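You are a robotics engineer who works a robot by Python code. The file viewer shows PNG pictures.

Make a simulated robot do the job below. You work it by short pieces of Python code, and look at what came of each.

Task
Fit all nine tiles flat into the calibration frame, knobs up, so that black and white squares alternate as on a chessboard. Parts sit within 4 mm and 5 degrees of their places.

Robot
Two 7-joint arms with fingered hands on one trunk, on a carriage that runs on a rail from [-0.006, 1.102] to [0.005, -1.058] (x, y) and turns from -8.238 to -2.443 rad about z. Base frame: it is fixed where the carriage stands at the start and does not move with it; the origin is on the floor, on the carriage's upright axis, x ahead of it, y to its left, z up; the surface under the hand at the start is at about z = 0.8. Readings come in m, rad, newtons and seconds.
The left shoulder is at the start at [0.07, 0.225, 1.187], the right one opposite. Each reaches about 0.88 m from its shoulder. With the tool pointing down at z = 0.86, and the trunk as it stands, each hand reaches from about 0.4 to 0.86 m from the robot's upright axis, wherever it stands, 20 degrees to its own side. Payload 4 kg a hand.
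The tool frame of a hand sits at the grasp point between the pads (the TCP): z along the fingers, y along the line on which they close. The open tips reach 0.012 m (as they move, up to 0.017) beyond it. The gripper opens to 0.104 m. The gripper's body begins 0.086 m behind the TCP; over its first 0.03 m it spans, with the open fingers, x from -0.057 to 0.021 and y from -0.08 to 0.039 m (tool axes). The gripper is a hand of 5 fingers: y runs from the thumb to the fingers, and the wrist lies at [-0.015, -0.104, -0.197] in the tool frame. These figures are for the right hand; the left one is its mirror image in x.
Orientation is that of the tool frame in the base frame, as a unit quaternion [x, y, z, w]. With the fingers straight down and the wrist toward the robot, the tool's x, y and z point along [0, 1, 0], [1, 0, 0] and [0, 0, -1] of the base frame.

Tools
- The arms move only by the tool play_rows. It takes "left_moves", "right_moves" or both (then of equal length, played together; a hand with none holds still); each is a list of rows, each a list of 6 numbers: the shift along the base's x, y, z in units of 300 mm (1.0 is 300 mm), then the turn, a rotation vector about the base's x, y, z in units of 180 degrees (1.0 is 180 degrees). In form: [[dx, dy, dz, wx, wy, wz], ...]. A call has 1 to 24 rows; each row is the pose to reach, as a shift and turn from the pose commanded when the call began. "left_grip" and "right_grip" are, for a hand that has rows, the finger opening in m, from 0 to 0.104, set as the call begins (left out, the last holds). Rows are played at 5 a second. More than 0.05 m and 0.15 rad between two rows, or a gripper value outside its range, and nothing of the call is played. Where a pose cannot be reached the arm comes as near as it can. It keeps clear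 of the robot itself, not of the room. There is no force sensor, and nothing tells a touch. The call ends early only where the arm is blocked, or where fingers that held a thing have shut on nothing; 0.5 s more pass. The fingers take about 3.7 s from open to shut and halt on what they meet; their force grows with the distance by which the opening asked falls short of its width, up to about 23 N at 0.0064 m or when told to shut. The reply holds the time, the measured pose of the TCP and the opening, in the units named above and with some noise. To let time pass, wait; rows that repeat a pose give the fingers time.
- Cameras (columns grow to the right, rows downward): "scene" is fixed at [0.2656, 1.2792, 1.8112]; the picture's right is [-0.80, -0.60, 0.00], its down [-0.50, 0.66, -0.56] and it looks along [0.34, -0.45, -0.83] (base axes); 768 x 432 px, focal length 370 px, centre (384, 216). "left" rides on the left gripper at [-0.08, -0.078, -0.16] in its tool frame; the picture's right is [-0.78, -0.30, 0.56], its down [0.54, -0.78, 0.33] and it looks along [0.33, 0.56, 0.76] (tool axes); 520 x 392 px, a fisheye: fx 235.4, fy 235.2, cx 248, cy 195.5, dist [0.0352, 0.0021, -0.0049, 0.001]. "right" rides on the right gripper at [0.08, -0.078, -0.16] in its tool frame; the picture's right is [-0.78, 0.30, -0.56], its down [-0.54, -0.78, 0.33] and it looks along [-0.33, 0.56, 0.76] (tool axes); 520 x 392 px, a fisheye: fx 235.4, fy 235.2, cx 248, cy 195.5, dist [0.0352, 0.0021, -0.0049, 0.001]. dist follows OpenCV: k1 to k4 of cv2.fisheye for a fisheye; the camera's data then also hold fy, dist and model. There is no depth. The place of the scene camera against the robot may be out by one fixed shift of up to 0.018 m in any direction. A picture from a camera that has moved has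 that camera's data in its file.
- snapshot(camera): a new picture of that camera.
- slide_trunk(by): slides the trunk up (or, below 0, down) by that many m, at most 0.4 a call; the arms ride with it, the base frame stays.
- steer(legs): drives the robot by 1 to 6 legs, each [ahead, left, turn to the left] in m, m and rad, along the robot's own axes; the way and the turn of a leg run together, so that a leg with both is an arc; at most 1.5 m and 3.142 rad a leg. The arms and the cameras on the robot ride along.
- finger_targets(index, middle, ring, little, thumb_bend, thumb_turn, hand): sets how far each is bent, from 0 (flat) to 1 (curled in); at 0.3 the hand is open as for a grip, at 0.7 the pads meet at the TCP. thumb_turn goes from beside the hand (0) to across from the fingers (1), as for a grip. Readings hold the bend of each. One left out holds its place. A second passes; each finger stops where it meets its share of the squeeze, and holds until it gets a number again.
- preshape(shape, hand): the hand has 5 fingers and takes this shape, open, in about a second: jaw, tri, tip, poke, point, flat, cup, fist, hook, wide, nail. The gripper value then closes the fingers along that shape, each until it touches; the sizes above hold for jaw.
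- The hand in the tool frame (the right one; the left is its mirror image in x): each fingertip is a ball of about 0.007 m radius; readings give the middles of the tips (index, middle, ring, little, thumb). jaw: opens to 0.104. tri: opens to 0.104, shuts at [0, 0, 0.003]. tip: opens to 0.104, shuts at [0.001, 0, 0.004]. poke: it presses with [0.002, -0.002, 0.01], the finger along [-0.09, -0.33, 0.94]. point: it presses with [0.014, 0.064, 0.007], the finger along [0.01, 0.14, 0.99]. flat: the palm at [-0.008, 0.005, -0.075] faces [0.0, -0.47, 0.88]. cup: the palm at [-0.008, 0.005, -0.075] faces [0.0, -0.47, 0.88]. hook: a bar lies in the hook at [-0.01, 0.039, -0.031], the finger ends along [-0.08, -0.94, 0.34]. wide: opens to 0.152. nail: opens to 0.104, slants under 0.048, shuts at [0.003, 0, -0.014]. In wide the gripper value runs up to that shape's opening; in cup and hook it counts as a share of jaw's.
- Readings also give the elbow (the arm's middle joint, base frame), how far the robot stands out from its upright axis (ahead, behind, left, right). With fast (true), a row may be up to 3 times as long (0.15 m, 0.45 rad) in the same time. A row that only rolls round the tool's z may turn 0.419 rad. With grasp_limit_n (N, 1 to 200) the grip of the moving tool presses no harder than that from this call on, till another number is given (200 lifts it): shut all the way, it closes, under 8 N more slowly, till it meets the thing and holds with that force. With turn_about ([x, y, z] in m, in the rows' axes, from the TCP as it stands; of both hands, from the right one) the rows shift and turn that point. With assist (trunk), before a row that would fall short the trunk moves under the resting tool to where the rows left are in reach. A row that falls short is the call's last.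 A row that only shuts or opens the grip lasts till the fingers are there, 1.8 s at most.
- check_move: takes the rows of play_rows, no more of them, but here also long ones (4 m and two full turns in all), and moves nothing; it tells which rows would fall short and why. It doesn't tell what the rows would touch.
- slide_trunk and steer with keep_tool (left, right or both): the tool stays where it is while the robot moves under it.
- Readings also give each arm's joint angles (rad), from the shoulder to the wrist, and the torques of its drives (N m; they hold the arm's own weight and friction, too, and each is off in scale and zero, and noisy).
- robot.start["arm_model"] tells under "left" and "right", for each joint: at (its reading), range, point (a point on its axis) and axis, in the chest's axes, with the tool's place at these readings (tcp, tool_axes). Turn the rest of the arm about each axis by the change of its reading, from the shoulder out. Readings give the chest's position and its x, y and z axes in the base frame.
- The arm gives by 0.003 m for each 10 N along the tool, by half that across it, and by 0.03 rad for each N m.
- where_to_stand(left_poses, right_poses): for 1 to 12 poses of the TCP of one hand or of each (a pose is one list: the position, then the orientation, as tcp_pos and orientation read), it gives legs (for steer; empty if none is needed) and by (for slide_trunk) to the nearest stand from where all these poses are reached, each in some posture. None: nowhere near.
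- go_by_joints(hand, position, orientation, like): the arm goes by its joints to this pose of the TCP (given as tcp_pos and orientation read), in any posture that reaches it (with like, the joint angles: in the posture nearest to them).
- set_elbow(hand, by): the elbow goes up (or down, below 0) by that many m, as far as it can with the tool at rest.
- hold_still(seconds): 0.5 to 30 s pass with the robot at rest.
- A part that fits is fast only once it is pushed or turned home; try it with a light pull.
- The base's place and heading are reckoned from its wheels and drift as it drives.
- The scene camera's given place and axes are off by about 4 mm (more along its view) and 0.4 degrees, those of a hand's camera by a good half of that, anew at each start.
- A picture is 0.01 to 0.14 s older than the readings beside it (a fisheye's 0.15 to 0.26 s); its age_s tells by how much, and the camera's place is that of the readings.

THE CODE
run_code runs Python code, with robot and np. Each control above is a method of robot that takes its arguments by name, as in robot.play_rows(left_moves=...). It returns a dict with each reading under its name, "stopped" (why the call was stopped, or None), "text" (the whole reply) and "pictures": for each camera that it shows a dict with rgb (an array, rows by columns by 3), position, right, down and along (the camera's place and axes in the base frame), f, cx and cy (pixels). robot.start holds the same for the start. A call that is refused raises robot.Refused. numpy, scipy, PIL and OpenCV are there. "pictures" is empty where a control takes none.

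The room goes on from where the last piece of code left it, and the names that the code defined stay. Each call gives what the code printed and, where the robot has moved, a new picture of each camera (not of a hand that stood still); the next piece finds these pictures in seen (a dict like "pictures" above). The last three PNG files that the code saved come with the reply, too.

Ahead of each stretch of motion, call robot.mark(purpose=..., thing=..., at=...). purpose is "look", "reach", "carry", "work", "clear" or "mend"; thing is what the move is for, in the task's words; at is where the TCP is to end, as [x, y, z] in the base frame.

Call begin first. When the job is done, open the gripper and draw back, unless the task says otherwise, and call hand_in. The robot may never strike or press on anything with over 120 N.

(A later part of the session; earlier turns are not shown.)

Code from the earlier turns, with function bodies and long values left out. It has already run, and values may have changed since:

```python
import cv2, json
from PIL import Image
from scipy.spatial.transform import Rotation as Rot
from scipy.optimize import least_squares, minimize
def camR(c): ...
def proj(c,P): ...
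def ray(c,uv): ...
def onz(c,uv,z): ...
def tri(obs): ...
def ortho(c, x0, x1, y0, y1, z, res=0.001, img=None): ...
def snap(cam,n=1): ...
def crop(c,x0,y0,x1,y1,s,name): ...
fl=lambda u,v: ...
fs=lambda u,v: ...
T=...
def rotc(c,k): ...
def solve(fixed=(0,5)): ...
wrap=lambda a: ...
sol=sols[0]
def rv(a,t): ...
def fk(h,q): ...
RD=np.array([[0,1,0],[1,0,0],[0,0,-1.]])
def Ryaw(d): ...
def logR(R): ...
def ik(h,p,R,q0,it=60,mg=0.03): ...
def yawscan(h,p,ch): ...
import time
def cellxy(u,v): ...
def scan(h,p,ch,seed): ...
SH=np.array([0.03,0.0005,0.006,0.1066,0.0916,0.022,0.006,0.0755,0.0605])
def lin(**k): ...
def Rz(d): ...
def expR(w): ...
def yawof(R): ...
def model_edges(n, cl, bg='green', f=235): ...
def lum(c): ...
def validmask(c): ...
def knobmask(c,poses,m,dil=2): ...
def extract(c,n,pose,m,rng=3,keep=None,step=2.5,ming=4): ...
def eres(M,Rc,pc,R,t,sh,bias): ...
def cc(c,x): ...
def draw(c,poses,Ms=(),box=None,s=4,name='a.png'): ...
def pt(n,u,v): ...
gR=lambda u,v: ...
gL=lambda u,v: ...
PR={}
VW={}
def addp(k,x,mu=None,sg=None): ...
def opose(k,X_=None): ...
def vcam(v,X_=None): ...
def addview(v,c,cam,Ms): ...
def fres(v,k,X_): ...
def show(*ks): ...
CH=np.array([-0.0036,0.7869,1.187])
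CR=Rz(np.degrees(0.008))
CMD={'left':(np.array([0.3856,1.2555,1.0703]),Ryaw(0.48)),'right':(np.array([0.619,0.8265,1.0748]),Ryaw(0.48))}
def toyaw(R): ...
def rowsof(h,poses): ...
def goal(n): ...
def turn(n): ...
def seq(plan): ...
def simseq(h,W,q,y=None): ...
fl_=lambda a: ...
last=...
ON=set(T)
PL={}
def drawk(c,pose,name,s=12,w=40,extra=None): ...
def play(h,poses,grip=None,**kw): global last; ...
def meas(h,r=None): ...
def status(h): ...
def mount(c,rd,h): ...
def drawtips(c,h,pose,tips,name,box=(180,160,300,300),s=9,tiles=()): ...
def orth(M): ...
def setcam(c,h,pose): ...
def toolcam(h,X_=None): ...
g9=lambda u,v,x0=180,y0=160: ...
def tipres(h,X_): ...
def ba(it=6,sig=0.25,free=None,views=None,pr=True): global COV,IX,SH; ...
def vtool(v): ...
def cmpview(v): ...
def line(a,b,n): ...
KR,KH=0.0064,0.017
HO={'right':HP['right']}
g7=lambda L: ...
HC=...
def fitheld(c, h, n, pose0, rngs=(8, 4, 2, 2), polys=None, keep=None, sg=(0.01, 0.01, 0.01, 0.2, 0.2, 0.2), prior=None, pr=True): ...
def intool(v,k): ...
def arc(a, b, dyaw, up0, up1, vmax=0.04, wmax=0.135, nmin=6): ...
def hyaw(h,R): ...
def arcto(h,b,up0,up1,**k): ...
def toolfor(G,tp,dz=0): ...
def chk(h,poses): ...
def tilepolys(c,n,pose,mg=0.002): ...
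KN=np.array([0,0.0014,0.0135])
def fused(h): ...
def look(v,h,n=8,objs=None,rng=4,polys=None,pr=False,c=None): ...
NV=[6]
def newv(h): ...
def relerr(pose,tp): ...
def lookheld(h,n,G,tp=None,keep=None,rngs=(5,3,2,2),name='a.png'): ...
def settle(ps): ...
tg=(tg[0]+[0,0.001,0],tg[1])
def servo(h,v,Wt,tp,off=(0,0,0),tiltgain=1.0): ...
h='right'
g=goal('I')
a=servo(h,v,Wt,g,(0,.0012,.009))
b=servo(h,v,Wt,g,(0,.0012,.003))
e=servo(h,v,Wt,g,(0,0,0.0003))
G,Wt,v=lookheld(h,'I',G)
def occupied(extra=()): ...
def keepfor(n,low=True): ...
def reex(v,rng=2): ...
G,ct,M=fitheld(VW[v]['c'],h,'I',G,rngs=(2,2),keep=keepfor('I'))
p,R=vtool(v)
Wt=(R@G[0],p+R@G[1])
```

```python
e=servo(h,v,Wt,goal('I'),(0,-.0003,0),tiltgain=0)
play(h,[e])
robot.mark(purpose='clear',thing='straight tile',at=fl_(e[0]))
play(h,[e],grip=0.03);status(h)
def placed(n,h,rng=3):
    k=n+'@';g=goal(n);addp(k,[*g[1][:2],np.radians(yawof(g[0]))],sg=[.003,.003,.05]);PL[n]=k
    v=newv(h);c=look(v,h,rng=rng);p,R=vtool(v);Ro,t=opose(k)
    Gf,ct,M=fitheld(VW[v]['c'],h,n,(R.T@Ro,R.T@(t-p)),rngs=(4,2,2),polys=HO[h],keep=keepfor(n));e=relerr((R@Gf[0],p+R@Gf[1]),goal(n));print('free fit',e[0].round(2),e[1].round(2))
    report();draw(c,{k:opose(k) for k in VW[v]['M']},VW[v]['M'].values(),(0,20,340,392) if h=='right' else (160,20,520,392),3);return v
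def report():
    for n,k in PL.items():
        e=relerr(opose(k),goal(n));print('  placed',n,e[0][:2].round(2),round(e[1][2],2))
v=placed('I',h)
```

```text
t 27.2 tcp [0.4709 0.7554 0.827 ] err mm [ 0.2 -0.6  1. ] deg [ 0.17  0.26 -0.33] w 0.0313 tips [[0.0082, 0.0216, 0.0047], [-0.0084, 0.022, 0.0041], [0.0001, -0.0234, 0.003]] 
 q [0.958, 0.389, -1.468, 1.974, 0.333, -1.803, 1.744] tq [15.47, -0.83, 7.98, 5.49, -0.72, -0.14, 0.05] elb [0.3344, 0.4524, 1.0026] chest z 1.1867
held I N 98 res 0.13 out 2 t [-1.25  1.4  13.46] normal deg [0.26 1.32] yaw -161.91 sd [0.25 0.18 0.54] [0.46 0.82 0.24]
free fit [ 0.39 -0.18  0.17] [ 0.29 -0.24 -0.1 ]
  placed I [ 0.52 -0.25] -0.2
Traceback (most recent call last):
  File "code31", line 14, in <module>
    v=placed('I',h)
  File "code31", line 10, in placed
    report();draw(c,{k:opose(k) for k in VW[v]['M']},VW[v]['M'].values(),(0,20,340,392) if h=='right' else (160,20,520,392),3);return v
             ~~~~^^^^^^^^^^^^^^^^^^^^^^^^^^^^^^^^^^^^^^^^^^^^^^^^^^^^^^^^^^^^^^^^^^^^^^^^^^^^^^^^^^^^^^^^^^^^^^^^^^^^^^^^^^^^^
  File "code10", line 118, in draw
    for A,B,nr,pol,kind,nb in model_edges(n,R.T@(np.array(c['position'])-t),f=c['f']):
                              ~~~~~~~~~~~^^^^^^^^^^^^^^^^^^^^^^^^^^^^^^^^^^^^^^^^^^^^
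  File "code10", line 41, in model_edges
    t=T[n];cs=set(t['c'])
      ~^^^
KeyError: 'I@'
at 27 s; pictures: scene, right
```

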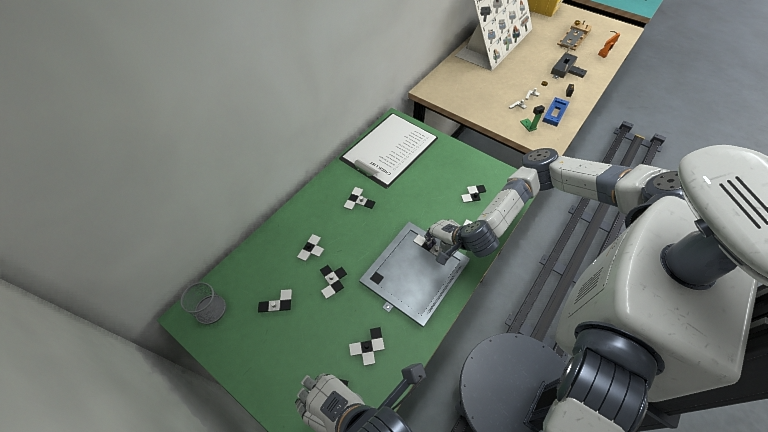

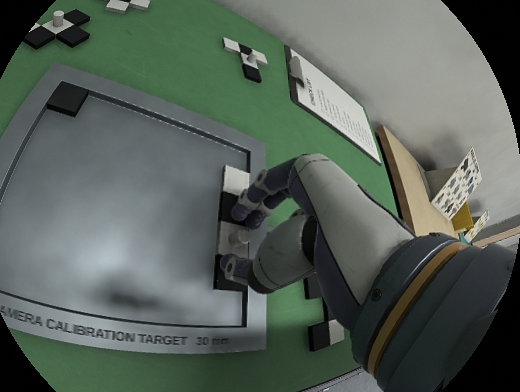

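```python
_me=model_edges
def model_edges(n,cl,bg='green',f=235): return _me(n.split('@')[0],cl,bg,f)
mir=lambda polys:[[(496-u,v) for u,v in pl] for pl in polys]
HC['left']=mir(HC['right']);HO['left']=mir(HO['right'])
def vis(h,n,y):
    R=Ryaw(y);g=goal(n);Gt=(R.T@g[0],KN);tc=toolcam(h);tc['polys']=HC[h];m=knobmask(tc,{n:Gt},validmask(tc));Rc=camR(tc);pc=tc['position'];rows=[];kp=keepfor(n,False)
    for A,B,nr,pol,kind,nb in model_edges(n,Gt[0].T@(pc-KN)):
        if not kp(kind,nb,pol): continue
        Xs=np.linspace(A@SH,B@SH,20)[3:-3]@Gt[0].T+KN
        for P,uv in zip(Xs,np.round(proj(tc,Xs)).astype(int)):
            if m[uv[1],uv[0]]: d=Rc@(P-pc);rows.append((A,B,nr,pol,d/np.linalg.norm(d)))
    M=dict(zip(('A','B','nr','pol','d'),map(np.array,zip(*rows))));M['sc']=235
    f=lambda x:eres(M,Rc,pc,expR(x[3:])@Gt[0],KN+x[:3],SH,0);J=np.array([f(np.eye(6)[j]*1e-6)/1e-6 for j in range(6)]).T
    C=np.linalg.inv(J.T@J/.25+np.diag(1/np.array([.002,.002,.001,.03,.03,.1])**2));w=0
    for u,v in T[n]['c']:
        r=Gt[0]@np.array([u*.036,v*.036,-.007]);A=np.hstack([np.eye(3),np.cross(np.eye(3),r).T])[:2];w=max(w,np.sqrt(np.trace(A@C@A.T)))
    return len(rows),round(w*1e3,2)
for h,ns,ys in(('right',('T5','U','S'),range(-30,200,15)),('left',('Y','Fw','L','T4','Fb'),range(-180,60,15))):
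    for n in ns: print(n,round(turn(n)),' '.join('%d:%d/%.2f'%(y,*vis(h,n,y)) for y in ys))
def reachd(h,p,y):
    R=Ryaw(y);w=p+R@np.array([-.015 if h=='right' else .015,-.1043,-.197]);return np.linalg.norm(w-(CH+CR@np.array([.07,-.225 if h=='right' else .225,0])))
for h,n in(('right','T5'),('left','L'),('left','T4'),('left','Fw')): print(n,{y:float(round(reachd(h,opose(n)[1]+[0,0,.0135],y),3)) for y in range(-40,61,10)})
```

```text
T5 166 -30:112/0.29 -15:80/0.33 0:85/0.34 15:77/0.67 30:121/0.41 45:144/0.33 60:128/0.40 75:98/0.57 90:98/0.53 105:92/0.55 120:128/0.27 135:106/0.36 150:75/0.45 165:76/0.39 180:74/0.42 195:61/0.96
U 84 -30:103/0.30 -15:117/0.26 0:130/0.27 15:132/0.29 30:163/0.22 45:162/0.19 60:159/0.21 75:146/0.27 90:144/0.29 105:131/0.27 120:137/0.26 135:121/0.29 150:75/0.55 165:75/0.54 180:78/0.55 195:76/0.61
S 43 -30:61/0.68 -15:56/0.65 0:38/1.03 15:48/1.10 30:60/0.84 45:51/0.82 60:61/0.53 75:70/0.45 90:62/0.51 105:66/0.52 120:85/0.44 135:87/0.44 150:89/0.40 165:81/0.62 180:86/0.53 195:89/0.44
Y -25 -180:83/0.64 -165:102/0.45 -150:101/0.44 -135:105/0.32 -120:99/0.38 -105:74/0.40 -90:68/0.74 -75:78/0.56 -60:84/0.52 -45:86/0.51 -30:89/0.61 -15:93/0.54 0:114/0.32 15:133/0.27 30:157/0.22 45:156/0.21
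Fw 17 -180:61/0.44 -165:74/0.35 -150:73/0.45 -135:91/0.45 -120:103/0.30 -105:74/0.60 -90:79/0.59 -75:92/0.48 -60:126/0.29 -45:128/0.27 -30:117/0.29 -15:113/0.30 0:119/0.33 15:122/0.26 30:129/0.25 45:114/0.27
L -131 -180:71/0.54 -165:84/0.52 -150:84/0.52 -135:95/0.52 -120:90/0.55 -105:59/0.84 -90:69/0.37 -75:74/0.28 -60:101/0.30 -45:91/0.44 -30:75/0.39 -15:65/0.46 0:64/0.90 15:62/0.86 30:70/0.41 45:53/0.79
T4 -101 -180:67/0.67 -165:74/0.68 -150:101/0.33 -135:114/0.28 -120:94/0.35 -105:53/0.78 -90:66/0.78 -75:52/0.96 -60:73/0.58 -45:81/0.46 -30:60/0.51 -15:29/0.87 0:43/0.92 15:60/0.74 30:73/0.60 45:77/0.40
Fb 42 -180:84/0.60 -165:84/0.40 -150:91/0.42 -135:86/0.54 -120:75/0.73 -105:51/1.08 -90:67/0.77 -75:74/0.70 -60:101/0.36 -45:123/0.28 -30:112/0.30 -15:81/0.61 0:99/0.61 15:94/0.67 30:115/0.29 45:123/0.28
T5 {-40: 0.682, -30: 0.669, -20: 0.658, -10: 0.651, 0: 0.647, 10: 0.646, 20: 0.65, 30: 0.656, 40: 0.666, 50: 0.678, 60: 0.693}
L {-40: 0.671, -30: 0.655, -20: 0.641, -10: 0.629, 0: 0.62, 10: 0.614, 20: 0.612, 30: 0.613, 40: 0.618, 50: 0.626, 60: 0.637}
T4 {-40: 0.679, -30: 0.667, -20: 0.656, -10: 0.649, 0: 0.645, 10: 0.645, 20: 0.649, 30: 0.655, 40: 0.665, 50: 0.678, 60: 0.693}
Fw {-40: 0.564, -30: 0.55, -20: 0.539, -10: 0.531, 0: 0.526, 10: 0.525, 20: 0.527, 30: 0.533, 40: 0.542, 50: 0.555, 60: 0.569}
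at 27 s; pictures: none, as the robot has not moved
```

```python
NM={'I':'straight tile','T5':'large T tile','U':'U tile','S':'S tile','Y':'Y tile','Fw':'F tile with the white knob','Fb':'F tile with the black knob','L':'L tile','T4':'small T tile'}
KNH={'right':np.array([-0.001,0.0015,0.0133]),'left':np.array([0.0005,0.0015,0.0133])}
def chkroute(h,n,y):
    y0=y-turn(n);a=opose(n)[1];b=goal(n)[1];W=[(CMD[h][0]+[0,0,.03],CMD[h][1]),(a+[0,0,.04],Ryaw(y0)),(a+[0,0,.0133],Ryaw(y0))]
    W+=[(a+(b-a)*f+[0,0,.06],Ryaw(y0+(y-y0)*f)) for f in np.linspace(0,1,7)]+[(b+[0,0,.0133],Ryaw(y))]
    return chk(h,W)
def updown(h,b,zc,vmax=0.04,wmax=0.135):
    # up, across at height zc, down; rounded corners, the turn only while clear
    a=CMD[h];dy=hyaw(h,b[1])-hyaw(h,a[1]);D=np.linalg.norm((b[0]-a[0])[:2]);u0=zc-a[0][2];u1=zc-b[0][2]
    r0=min(max(u0,0),.022);r1=min(max(u1,0),.022);x0=min(.45*D,3*r0);x1=min(.45*D,3*r1);u=np.linspace(0,1,40)[:,None]
    qb=lambda p,q,r:(1-u)**2*np.array(p)+2*u*(1-u)*np.array(q)+u*u*np.array(r)
    Q=np.vstack([[0,a[0][2]],qb([0,zc-r0],[0,zc],[x0,zc]),qb([D-x1,zc],[D,zc],[D,zc-r1]),[D,b[0][2]]]);s=Q[:,0]/D
    w=Rot.from_matrix(b[1]@(Rz(dy)@a[1]).T).as_rotvec();assert np.linalg.norm(w)<0.4
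    dq=np.diff(Q,axis=0);c=np.r_[0,np.cumsum(np.hypot(np.maximum(dq[:,0]/vmax,np.diff(s)*(abs(np.radians(dy))+np.linalg.norm(w))/wmax),dq[:,1]/0.02)+1e-9)]
    n=5
    while True:
        v=np.ones(n);v[:2]=[.4,.8];v[-2:]=[.6,.25]
        if v.sum()>=c[-1]: break
        n+=1
    out=[]
    for x in np.cumsum(v)/v.sum()*c[-1]:
        si=np.interp(x,c,s);p=a[0]+(b[0]-a[0])*si;p[2]=np.interp(x,c,Q[:,1]);out.append((p,expR(w*si)@Rz(dy*si)@a[1]))
    return out
def reach(h,n,y):
    R=Ryaw(y-turn(n));p=opose(n)[1]-R@KNH[h];robot.mark(purpose='reach',thing=NM[n],at=fl_(p))
    play(h,settle(updown(h,(p+[0,0,.022],R),0.865)),grip=0.03);status(h)
    v=newv(h);look(v,h);Gt=intool(v,n);print(v,'knob in tool',(Gt[1]*1e3).round(2));cmpview(v);return v,Gt
def grasp(h,n,v,Gt,F=5):
    p,R=vtool(v);d=R@(Gt[1]-KNH[h]);assert np.linalg.norm(d[:2])<.006 and -.03<d[2]<-.015,d
    play(h,line(CMD[h],(CMD[h][0]+d,CMD[h][1]),4))
    play(h,[CMD[h]],grip=0.005,grasp_limit_n=F);status(h);ON.discard(n)
    c=snap(h,6);G,ct,M=fitheld(c,h,n,(Gt[0],KNH[h]),keep=keepfor(n,False));draw(ct,{n:G},[M],(150,130,330,320) if h=='right' else (166,130,346,320),5);print('turned in closing',round(yawof(RD@G[0])-yawof(RD@Gt[0]),1));return G
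h='right';n='T5'
if chkroute(h,n,163):
    v,Gt=reach(h,n,163)
```

```text
11 rows: right hand would fall short: row 10, 11 (row 10: joint 6, 7 at its end (1 is at the shoulder); short by 0.021 m and 1.955 rad; another posture of the arm reaches the last pose; with assist the robot looks for a place from which the rows are in reach)
at 27 s; pictures: scene
```

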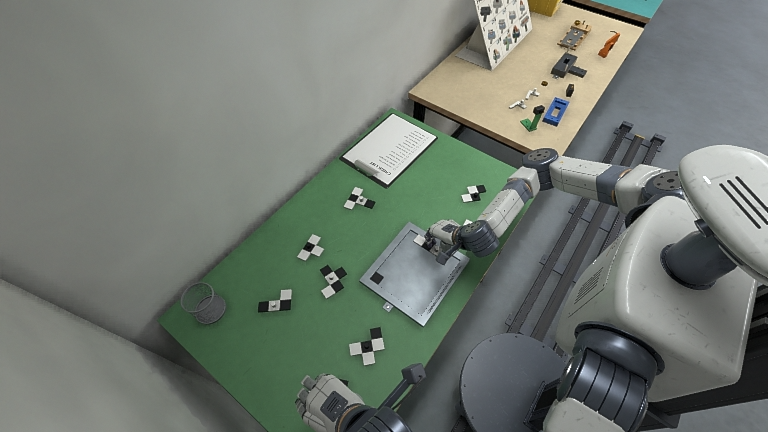

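```python
def rowsof(h,poses):
    p0,R0=CMD[h];out=[];pw=np.zeros(3)
    for p,R in poses:
        w=Rot.from_matrix(R@R0.T).as_rotvec();a=np.linalg.norm(w)
        if a>2:
            w2=w*(a-2*np.pi)/a
            if np.linalg.norm(w2-pw)<np.linalg.norm(w-pw): w=w2
        pw=w;out.append([*((p-p0)/0.3),*(w/np.pi)])
    return out
if chkroute(h,n,156):
    v,Gt=reach(h,n,163)
```

```text
11 rows: every row is in reach
t 30.1 tcp [0.7721 0.7443 0.8426] err mm [-0.7 -0.5 -0.1] deg [ 0.33  0.15 -0.14] w 0.0314 tips [[0.0082, 0.0216, 0.0047], [-0.0084, 0.022, 0.0041], [0.0001, -0.0234, 0.003]] 
 q [1.248, 0.024, -1.302, 0.616, 0.73, -0.956, 0.801] tq [23.69, -0.81, 4.83, 4.69, -0.49, 0.65, 0.11] elb [0.3904, 0.5778, 1.0856] chest z 1.1868
R11 knob in tool [-2.02  1.62 35.86]
R11 seen-read mm [0.5 0.9 0.6] mrad [-0.9 -2.3  1.6] | fk-read [-0.6  0.5 -1.3] [-0.9 -0.7  1.8]
at 30 s; pictures: scene, right
```

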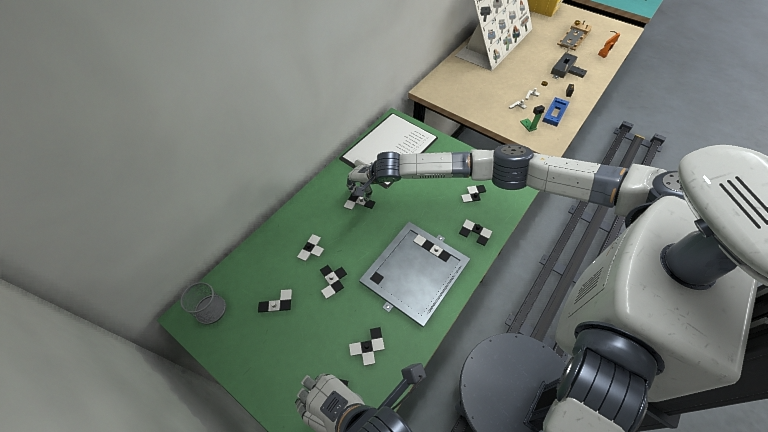

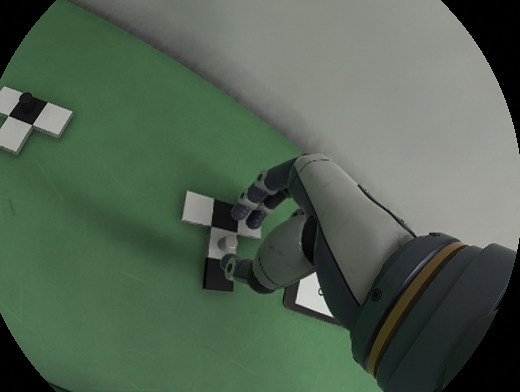

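```python
G=grasp(h,n,v,Gt)
tg=toolfor(G,goal(n),0.013);ps=settle(updown(h,tg,0.878));print(tg[0],hyaw(h,tg[1]));chk(h,ps)
for p,R in ps: print(p.round(3),round(hyaw(h,R)))
```

```text
t 32.6 tcp [0.7726 0.7437 0.8206] err mm [-0.3 -0.2  0.5] deg [ 0.41  0.07 -0.14] w 0.0094 tips [[0.0079, 0.0089, 0.0027], [-0.0091, 0.0094, 0.0035], [-0.0001, -0.0103, 0.0023]] 
 q [1.222, -0.002, -1.3, 0.552, 0.719, -0.902, 0.787] tq [23.86, -1.44, 4.7, 4.39, -0.47, 0.63, 0.1] elb [0.389, 0.5859, 1.0774] chest z 1.1868
held T5 N 83 res 0.11 out 0 t [-1.03  1.5  12.13] normal deg [0.45 0.88] yaw -73.58 sd [0.22 0.16 0.44] [0.7  0.81 0.39]
turned in closing -1.0
[0.44270442 0.78298255 0.83786429] 163.92776524955457
30 rows: every row is in reach
[0.773 0.744 0.828] -3
[0.773 0.744 0.843] -3
[0.771 0.744 0.862] -2
[0.759 0.746 0.872] 4
[0.744 0.747 0.875] 11
[0.73  0.749 0.877] 19
[0.715 0.751 0.878] 26
[0.7   0.752 0.878] 34
[0.686 0.754 0.878] 41
[0.671 0.756 0.878] 49
[0.656 0.758 0.878] 56
[0.641 0.759 0.878] 64
[0.627 0.761 0.878] 71
[0.612 0.763 0.878] 78
[0.597 0.765 0.878] 86
[0.583 0.766 0.878] 93
[0.568 0.768 0.878] 101
[0.553 0.77  0.878] 108
[0.538 0.772 0.878] 116
[0.524 0.773 0.878] 123
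[0.509 0.775 0.878] 130
[0.494 0.777 0.878] 138
[0.48  0.779 0.877] 145
[0.465 0.78  0.874] 153
[0.451 0.782 0.869] 160
[0.443 0.783 0.854] 164
[0.443 0.783 0.843] 164
[0.443 0.783 0.838] 164
[0.443 0.783 0.838] 164
[0.443 0.783 0.838] 164
at 33 s; pictures: scene, right, a.png
```

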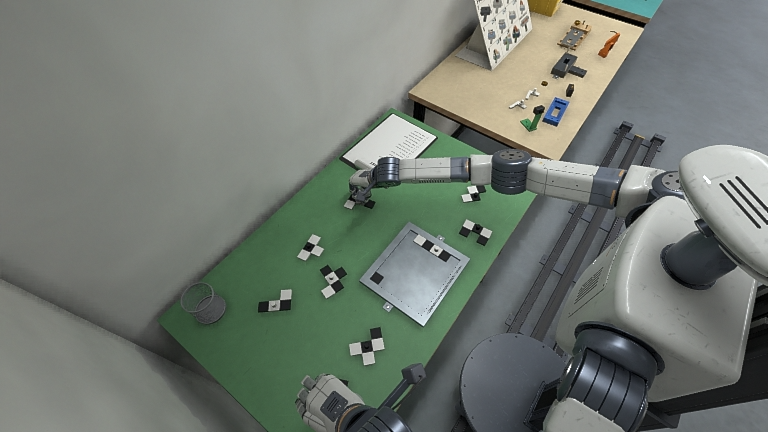

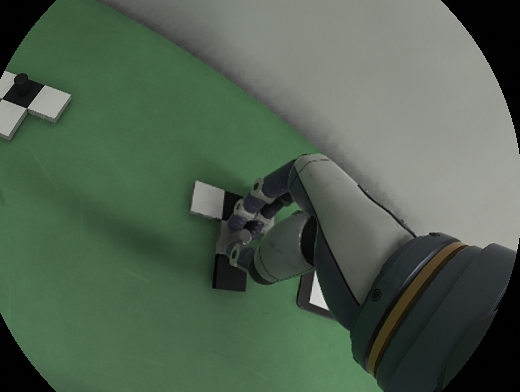

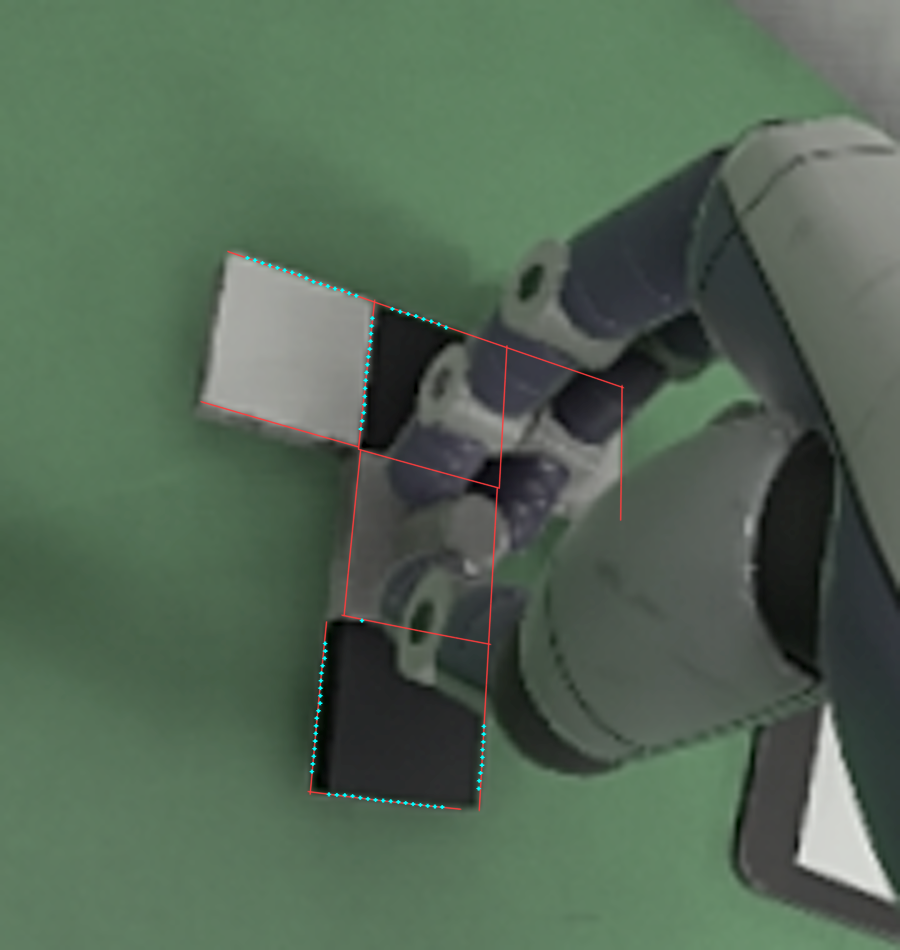

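```python
robot.mark(purpose='carry',thing=NM[n],at=fl_(toolfor(G,goal(n))[0]))
play(h,ps);status(h)
G,Wt,v=lookheld(h,n,G,keep=keepfor(n,False),rngs=(7,4,2,2));report();show('heright','z')
draw(vcam(v),{k:opose(k) for k in VW[v]['M']},VW[v]['M'].values(),(0,20,340,392),3,'b.png')
```

```text
t 39.3 tcp [0.4426 0.7818 0.8379] err mm [-0.1 -1.2  0. ] deg [-0.08 -0.03 -0.03] w 0.0087 tips [[0.0079, 0.0089, 0.0027], [-0.008, 0.0098, 0.0031], [0.0008, -0.0107, 0.0019]] 
 q [1.115, 0.243, -1.339, 1.319, 1.758, -1.73, -1.77] tq [19.15, -0.57, 8.46, 5.0, 0.66, -0.19, 0.07] elb [0.3708, 0.5031, 1.0411] chest z 1.188
held T5 N 86 res 0.20 out 7 t [ 0.33  0.96 11.13] normal deg [4.3  2.65] yaw -76.49 sd [0.29 0.2  0.58] [0.73 0.86 0.4 ]
R12 tile-goal mm [-0.16 -2.47 13.18] deg [ 3.32 -2.52 -2.85] | seen-cmd [-0.7 -0.6 -0.1] [0.05 0.16 0.06]
  placed I [ 0.4  -0.08] -0.19
heright [ 3.42 -0.08 -4.78  1.4   0.25  4.  ] +- [0.4  0.39 0.8  1.4  1.18 1.73]
z [807.88   6.09] +- [0.85 0.07]
at 39 s; pictures: scene, right, a.png, b.png
```

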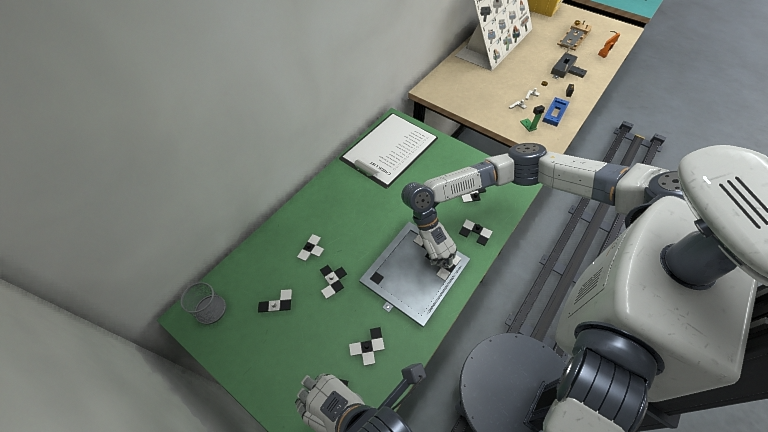

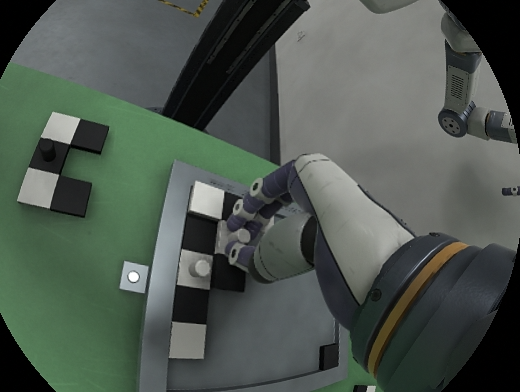

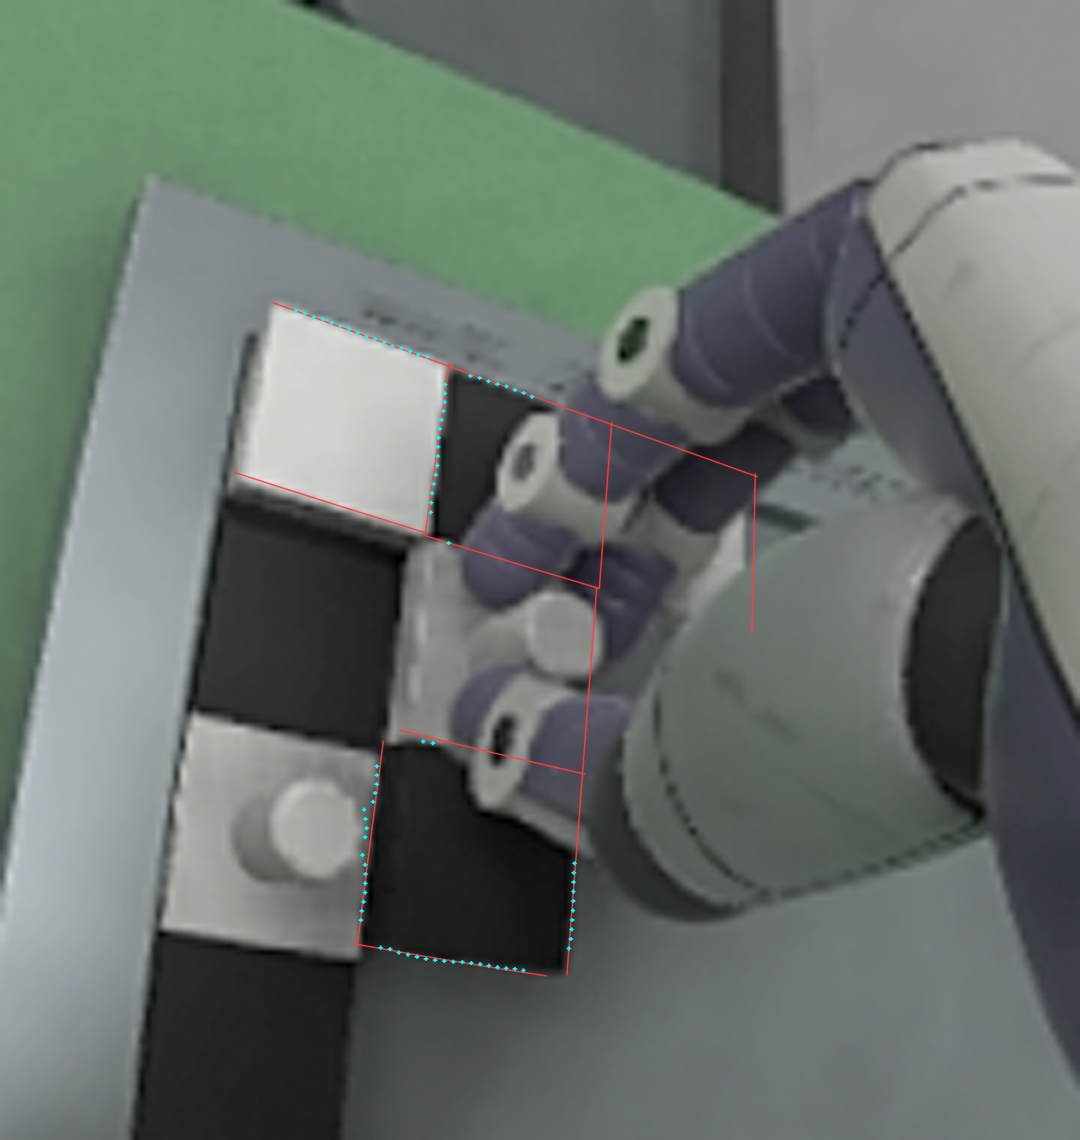

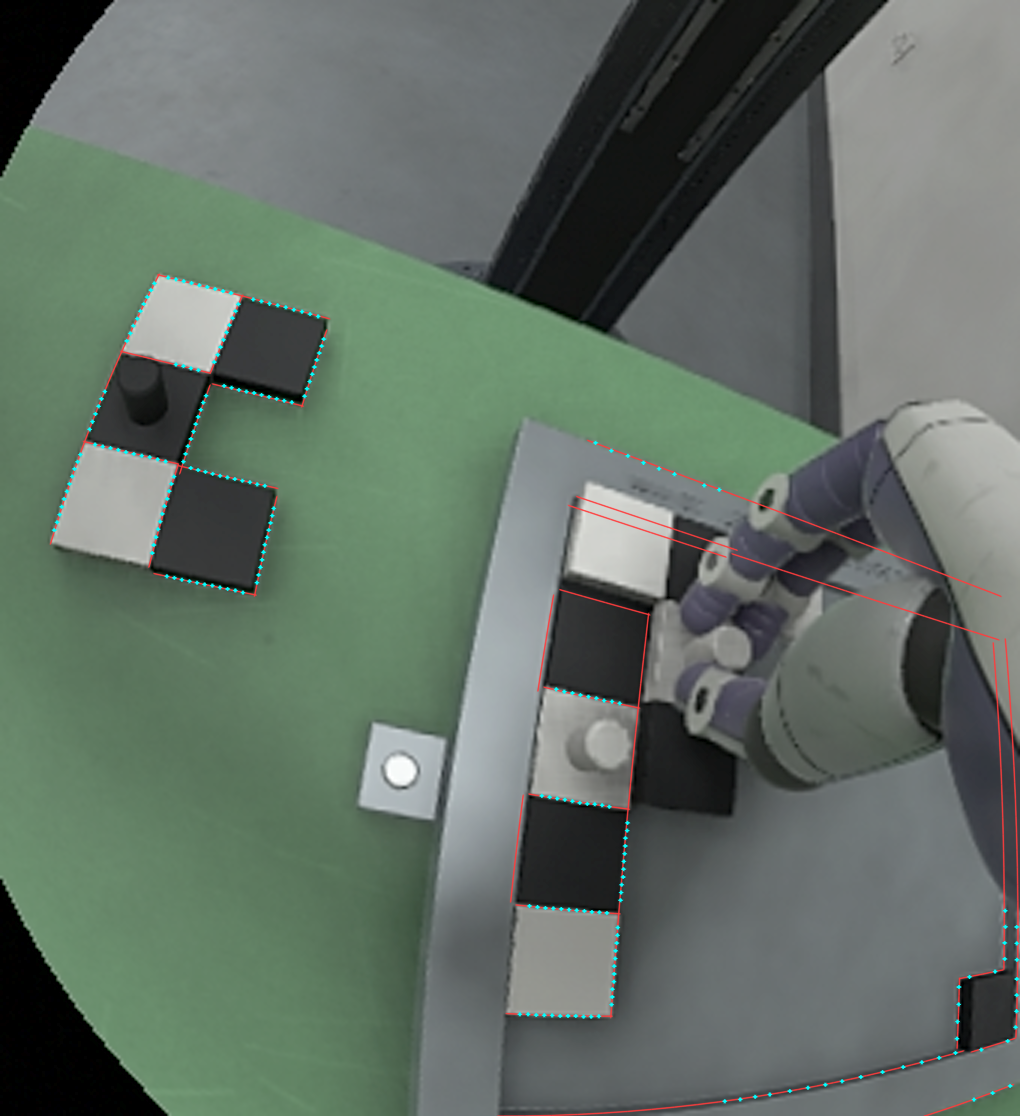

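```python
def seg(P,k=5):
    P=np.asarray(P,float);return np.vstack([np.linspace(P[i],P[(i+1)%len(P)],k,endpoint=False) for i in range(len(P))])
def tilefaces(n,pose,pc):
    R,t=pose;cl=R.T@(pc-t);cs=set(T[n]['c']);P,s,th=SH[:3];sides=[];tops=[];kn=[];Wd=lambda X_:np.asarray(X_)@R.T+t
    for u,v in T[n]['c']:
        x0=(u-.5)*P+s*((u-1,v) not in cs);x1=(u+.5)*P-s*((u+1,v) not in cs);y0=(v-.5)*P+s*((u,v-1) not in cs);y1=(v+.5)*P-s*((u,v+1) not in cs)
        q=[(x0,y0),(x1,y0),(x1,y1),(x0,y1)];wh=(u+v+T[n]['w'])%2
        tops.append(((n,u,v,'t'),Wd(seg([(*a,0) for a in q])),150 if wh else 30,0))
        for i,(du,dv) in enumerate(((0,-1),(1,0),(0,1),(-1,0))):
            a,b=q[i],q[(i+1)%4];mid=np.array([(a[0]+b[0])/2,(a[1]+b[1])/2,0])
            if (u+du,v+dv) not in cs and (cl-mid)@[du,dv,0]>0: sides.append(((n,u,v,i),Wd(seg([(*a,0),(*b,0),(*b,-th),(*a,-th)])),80 if wh else 12,np.linalg.norm(cl-mid)))
    an=np.linspace(0,2*np.pi,28,endpoint=False);ci=lambda z:np.stack([KR*np.cos(an),KR*np.sin(an),z+0*an],1);w=T[n]['w']
    kn=[((n,'ks'),Wd(np.vstack([ci(0),ci(KH)])),90 if w else 12,np.linalg.norm(cl)),((n,'kt'),Wd(ci(KH)),130 if w else 25,np.linalg.norm(cl)-1e-4)]
    return sides,tops,kn
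def framefaces(pose,pc):
    R,t=pose;cl=R.T@(pc-t);P,s,th,Wu,Wv,rim,dep,fu,fv=SH;Wd=lambda X_:np.asarray(X_)@R.T+t
    q=[(-Wu,-Wv),(Wu,-Wv),(Wu,Wv),(-Wu,Wv)];o=[(a+np.sign(a)*rim,b+np.sign(b)*rim) for a,b in q]
    fl=[(('floor',),Wd(seg([(*a,-dep) for a in q],30)),130,0)];sides=[];tops=[]
    for i,(du,dv) in enumerate(((0,-1),(1,0),(0,1),(-1,0))):
        a,b,c,d=q[i],q[(i+1)%4],o[(i+1)%4],o[i]
        if (cl[:2]-a)@[du,dv]<0: fl.append((('wall',i),Wd(seg([(*a,0),(*b,0),(*b,-dep),(*a,-dep)],30)),45,0))
        if (cl[:2]-c)@[du,dv]>0: fl.append((('ow',i),Wd(seg([(*c,0),(*d,0),(*d,-.0125),(*c,-.0125)],30)),55,0))
        tops.append((('rim',),Wd(seg([(*k,0) for k in(a,b,c,d)],30)),130,0))
    tops.append((('fixt',),Wd(seg([(-Wu,fv,0),(-fu,fv,0),(-fu,Wv,0),(-Wu,Wv,0)])),30,0))
    if cl[0]>-fu: sides.append((('fix',1),Wd(seg([(-fu,fv,0),(-fu,Wv,0),(-fu,Wv,-dep),(-fu,fv,-dep)])),12,np.linalg.norm(cl-[-fu,.075,0])))
    if cl[1]<fv: sides.append((('fix',0),Wd(seg([(-fu,fv,0),(-Wu,fv,0),(-Wu,fv,-dep),(-fu,fv,-dep)])),12,np.linalg.norm(cl-[-.09,fv,0])))
    return fl,sides,tops
far=lambda L:sorted(L,key=lambda f:-f[3])
SS=6
def raster(c,faces,box,ids):
    x0,y0,x1,y1=box;lab=np.zeros(((y1-y0)*SS,(x1-x0)*SS),np.uint8)
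    uv=proj(c,np.vstack([f[1] for f in faces]));uv=((uv-[x0,y0]+.5)*SS-.5);i=0;H,W=lab.shape
    for k,P,I0,_ in faces:
        q=uv[i:i+len(P)];i+=len(P)
        if q[:,0].max()<0 or q[:,1].max()<0 or q[:,0].min()>W-1 or q[:,1].min()>H-1: continue
        if k[-1]=='ks': q=cv2.convexHull(q.astype(np.float32)).reshape(-1,2).astype(float)
        ys=np.arange(max(0,int(np.ceil(q[:,1].min()))),min(H-1,int(np.floor(q[:,1].max())))+1);xa=max(0,int(q[:,0].min()));xb=min(W,int(q[:,0].max())+2)
        if len(ys)==0 or xb<=xa: continue
        a=q;b=np.roll(q,-1,0);iy,ie=np.nonzero((a[None,:,1]<=ys[:,None])!=(b[None,:,1]<=ys[:,None]))
        xs=a[ie,0]+(ys[iy]-a[ie,1])*(b[ie,0]-a[ie,0])/(b[ie,1]-a[ie,1]);acc=np.zeros((len(ys),xb-xa+1),np.uint8)
        np.add.at(acc,(iy,np.clip(np.ceil(xs).astype(int)-xa,0,xb-xa)),1);ins=(np.cumsum(acc,1,dtype=np.uint8)[:,:-1]&1).astype(bool)
        lab[ys[0]:ys[-1]+1,xa:xb][ins]=ids.setdefault(k,(len(ids),I0))[0]
    return lab
def scenefaces(pc,n,pose,others):
    fl,sd,tp=framefaces(opose('frame'),pc);kn=[];tt=[]
    for k in others:
        a,b,c_=tilefaces(k.split('@')[0],opose(k),pc);sd+=a;tt+=b;kn+=c_
    a,b,c_=tilefaces(n,pose,pc)
    if pose[1][2]-opose('frame')[1][2]>0.005: return fl+far(sd)+tt+tp+far(a)+b+far(kn+c_)
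    # partly sunk: the part of its sides above the neighbours is drawn again on top
    zt=opose('frame')[1][2]-.0003;up=[]
    for k,P,I0,d in a:
        if P[:,2].max()>zt: P=P.copy();P[:,2]=np.maximum(P[:,2],zt);up.append((k,P,I0,d))
    if pose[1][2]>zt: return fl+far(sd+a)+tt+tp+far(up)+b+far(kn+c_)
    return fl+far(sd+a)+tt+b+tp+far(kn+c_)
PSF={'right':[0.55,0.5,1.0],'left':[0.8,0.0,1.5],'scene':[0.5,0.6,1.0]}
def blur(A,cam):
    s,k,_=PSF[cam];B=cv2.GaussianBlur(A,(9,9),s);return B*(1+k)-k*cv2.GaussianBlur(B,(9,9),1.1)
def photo_terms(c,cam,n,pose,others,dbg=None,jac=True,knob=True):
    pc=np.array(c['position']);a,b,k_=tilefaces(n,pose,pc);uv=proj(c,np.vstack([f[1] for f in a+b+k_]));H,W=c['rgb'].shape[:2]
    x0,y0=np.maximum(uv.min(0).astype(int)-8,0);x1,y1=np.minimum(uv.max(0).astype(int)+9,[W,H]);box=(x0,y0,x1,y1);h_,w_=y1-y0,x1-x0
    if h_<10 or w_<10: return np.zeros((6,6)),np.zeros(6),0,0
    ids={('table',):(0,90)};lab=raster(c,scenefaces(pc,n,pose,others),box,ids);pix=(np.arange(h_*SS)[:,None]//SS)*w_+np.arange(w_*SS)[None]//SS
    cov=lambda lab:(np.bincount((lab.astype(np.int64)*(h_*w_)+pix).ravel(),minlength=len(ids)*h_*w_).reshape(-1,h_,w_)/SS**2).astype(np.float32)
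    C=cov(lab);own=[v[0] for k,v in ids.items() if k[0]==n]
    ed=cv2.morphologyEx(np.where(np.isin(lab,own),lab,0).astype(np.uint8),cv2.MORPH_GRADIENT,np.ones((3,3),np.uint8))>0
    ed=ed.reshape(h_,SS,w_,SS).any((1,3)).astype(np.uint8);m=cv2.dilate(ed,cv2.getStructuringElement(cv2.MORPH_ELLIPSE,(9,9) if cam!='scene' else (7,7)))*validmask(c)[y0:y1,x0:x1]>0
    yy,xx=np.nonzero(m)
    if len(yy)<30: return np.zeros((6,6)),np.zeros(6),0,0
    ga=PSF[cam][2];tf=lambda I:128*(np.maximum(I,0)/128.)**ga;I=tf(lum(c)[y0:y1,x0:x1]);y=I[m];cols=[];mu=[];sg=[];who=[];sp=7
    gy,gx=[g.ravel() for g in np.mgrid[0:h_+sp:sp,0:w_+sp:sp]];RB=np.exp(-((yy[:,None]-gy)**2+(xx[:,None]-gx)**2)/(2*5.5**2))
    for k,(i,I0) in ids.items():
        B=blur(C[i],cam)[m]
        if abs(B).sum()<0.3: continue
        I0=float(tf(I0));cols.append(B[:,None]);mu.append([I0]);sg.append([.4*I0+5]);js=np.nonzero(abs(B)@RB>1.0)[0]
        cols.append(B[:,None]*RB[:,js]);mu.append(np.zeros(len(js)));sg.append(np.full(len(js),.07*I0+1));who.append((i,js))
    A=np.hstack(cols);mu=np.concatenate(mu);sg=np.concatenate(sg)
    gm=np.hypot(*np.gradient(cv2.GaussianBlur(I,(5,5),.7)))[m];s0=np.hypot(2.0,.16*gm);w=1/s0**2
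    for it in range(3):
        N=A.T@(A*w[:,None])+np.diag(1/sg**2);co=np.linalg.solve(N,A.T@(w*y)+mu/sg**2);r=y-A@co;w=1/s0**2/(1+(r/s0/2)**2)
    cost=np.mean(4*np.log1p((r/s0/2)**2))
    if not jac: return cost
    Y,Xx=np.mgrid[:h_,:w_];F=np.zeros((256,h_,w_),np.float32);o=0
    for k,(i,I0) in ids.items(): F[i]=tf(I0)
    for i,js in who:
        F[i]=co[o]+(np.exp(-(np.arange(h_)[:,None]-gy[js])**2/60.5)*co[o+1:o+1+len(js)])@np.exp(-(np.arange(w_)[:,None]-gx[js])**2/60.5).T;o+=1+len(js)
    def img(ps):
        Cc=cov(raster(c,scenefaces(pc,n,ps,others),box,ids));return blur((Cc*F[:len(Cc)]).sum(0),cam)
    J=[];e0=0.3*np.linalg.norm(pose[1]-pc)/c['f']
    for j in range(6):
        d=np.eye(6)[j]*(e0 if j<3 else e0/.04);J.append((img((expR(d[3:])@pose[0],pose[1]+d[:3]))-img((expR(-d[3:])@pose[0],pose[1]-d[:3])))[m]/(2*d[j]))
    J=np.array(J).T;N=A.T@(A*w[:,None])+np.diag(1/sg**2);co=np.linalg.solve(N,A.T@(w*y)+mu/sg**2);r=y-A@co;B=A.T@(J*w[:,None])
    Hh=J.T@(J*w[:,None])-B.T@np.linalg.solve(N,B);g=J.T@(w*r)
    if dbg is not None:
        Rr=np.full((h_,w_),100.);Rr[m]=128+r*4;iv=lambda Z:255*(128*(np.maximum(Z,0)/128)**(1/ga)/255)**.7;dbg.append(np.clip(np.hstack([iv(I),iv(img(pose)),Rr]),0,255).astype(np.uint8))
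    return Hh/8,g/8,cost,len(y)
def photofit(cams,n,pose,others,prior=None,it=6,name='a.png',pr=True):
    # prior: function pose->residuals
    for i in range(it):
        H=np.diag([1/.005**2]*3+[1/.1**2]*3);g=np.zeros(6);dbg=[];cs=[]
        for c,cam in cams:
            a,b,cost,N=photo_terms(c,cam,n,pose,others,dbg);H=H+a;g+=b;cs.append((cam,N,round(float(cost),2)))
        up=lambda d:(expR(d[3:])@pose[0],pose[1]+d[:3])
        if prior:
            r=prior(pose);J=np.array([(prior(up(np.eye(6)[j]*1e-6))-r)/1e-6 for j in range(6)]).T;H=H+J.T@J;g-=J.T@r
        d=np.linalg.solve(H,g);pose=up(d)
        if abs(d[:3]).max()<4e-5 and abs(d[3:]).max()<1e-3: break
    sd=np.sqrt(np.diag(np.linalg.inv(H)))
    if pr: print('photo',n,'it',i,cs,'sd',(sd[:3]*1e3).round(2),np.degrees(sd[3:]).round(2))
    if name and dbg: Image.fromarray(np.vstack([cv2.resize(d,(1500,int(1500*d.shape[0]/d.shape[1])),interpolation=cv2.INTER_NEAREST) for d in dbg])).save(name)
    return pose
t0=time.time();c=vcam('R11')
o=minimize(lambda x:(PSF.__setitem__('right',list(x)),photo_terms(c,'right','T5',opose('T5'),[],jac=False)+photo_terms(vcam('R12'),'right','U',opose('U'),[],jac=False))[1],[.55,.5,1.0],method='Nelder-Mead',options=dict(maxfev=50,initial_simplex=[[.55,.5,1],[.7,.5,1],[.55,.9,1],[.55,.5,1.2]]));print(o.x,o.fun,time.time()-t0)
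PSF['right']=list(o.x)
W2=photofit([(c,'right')],'T5',opose('T5'),[]);print(relerr(W2,opose('T5')),time.time()-t0)
c=vcam('R12');c['polys']=HC['right'];W2=photofit([(c,'right')],'T5',Wt,['I@'],it=10,name='b.png');print(relerr(W2,goal('T5')),time.time()-t0)
p,R=vtool('R12');print(R.T@(W2[1]-p),np.degrees((R.T@W2[0])[:2,2]))
```

```text
[ 0.52124804  0.54687884 -0.00333315] 0.002011148944346506 34.85078978538513
photo T5 it 4 [('right', 3315, 0.0)] sd [2.34 1.97 3.82] [5.   4.65 2.87]
(array([ 0.26244716, -0.29083209, -0.00080405]), array([-0.37918712, -0.25448476,  0.36845859])) 36.30986166000366
photo T5 it 9 [('right', 2739, 0.0)] sd [2.22 2.27 3.64] [5.25 4.4  3.09]
(array([ 0.55731232, -2.13766168, 12.47235155]), array([ 1.67393344, -0.76507496, -1.92969021])) 40.26000118255615
[-0.00019191  0.00034477  0.01181594] [2.26643063 1.35108768]
at 39 s; pictures: a.png, b.png
```

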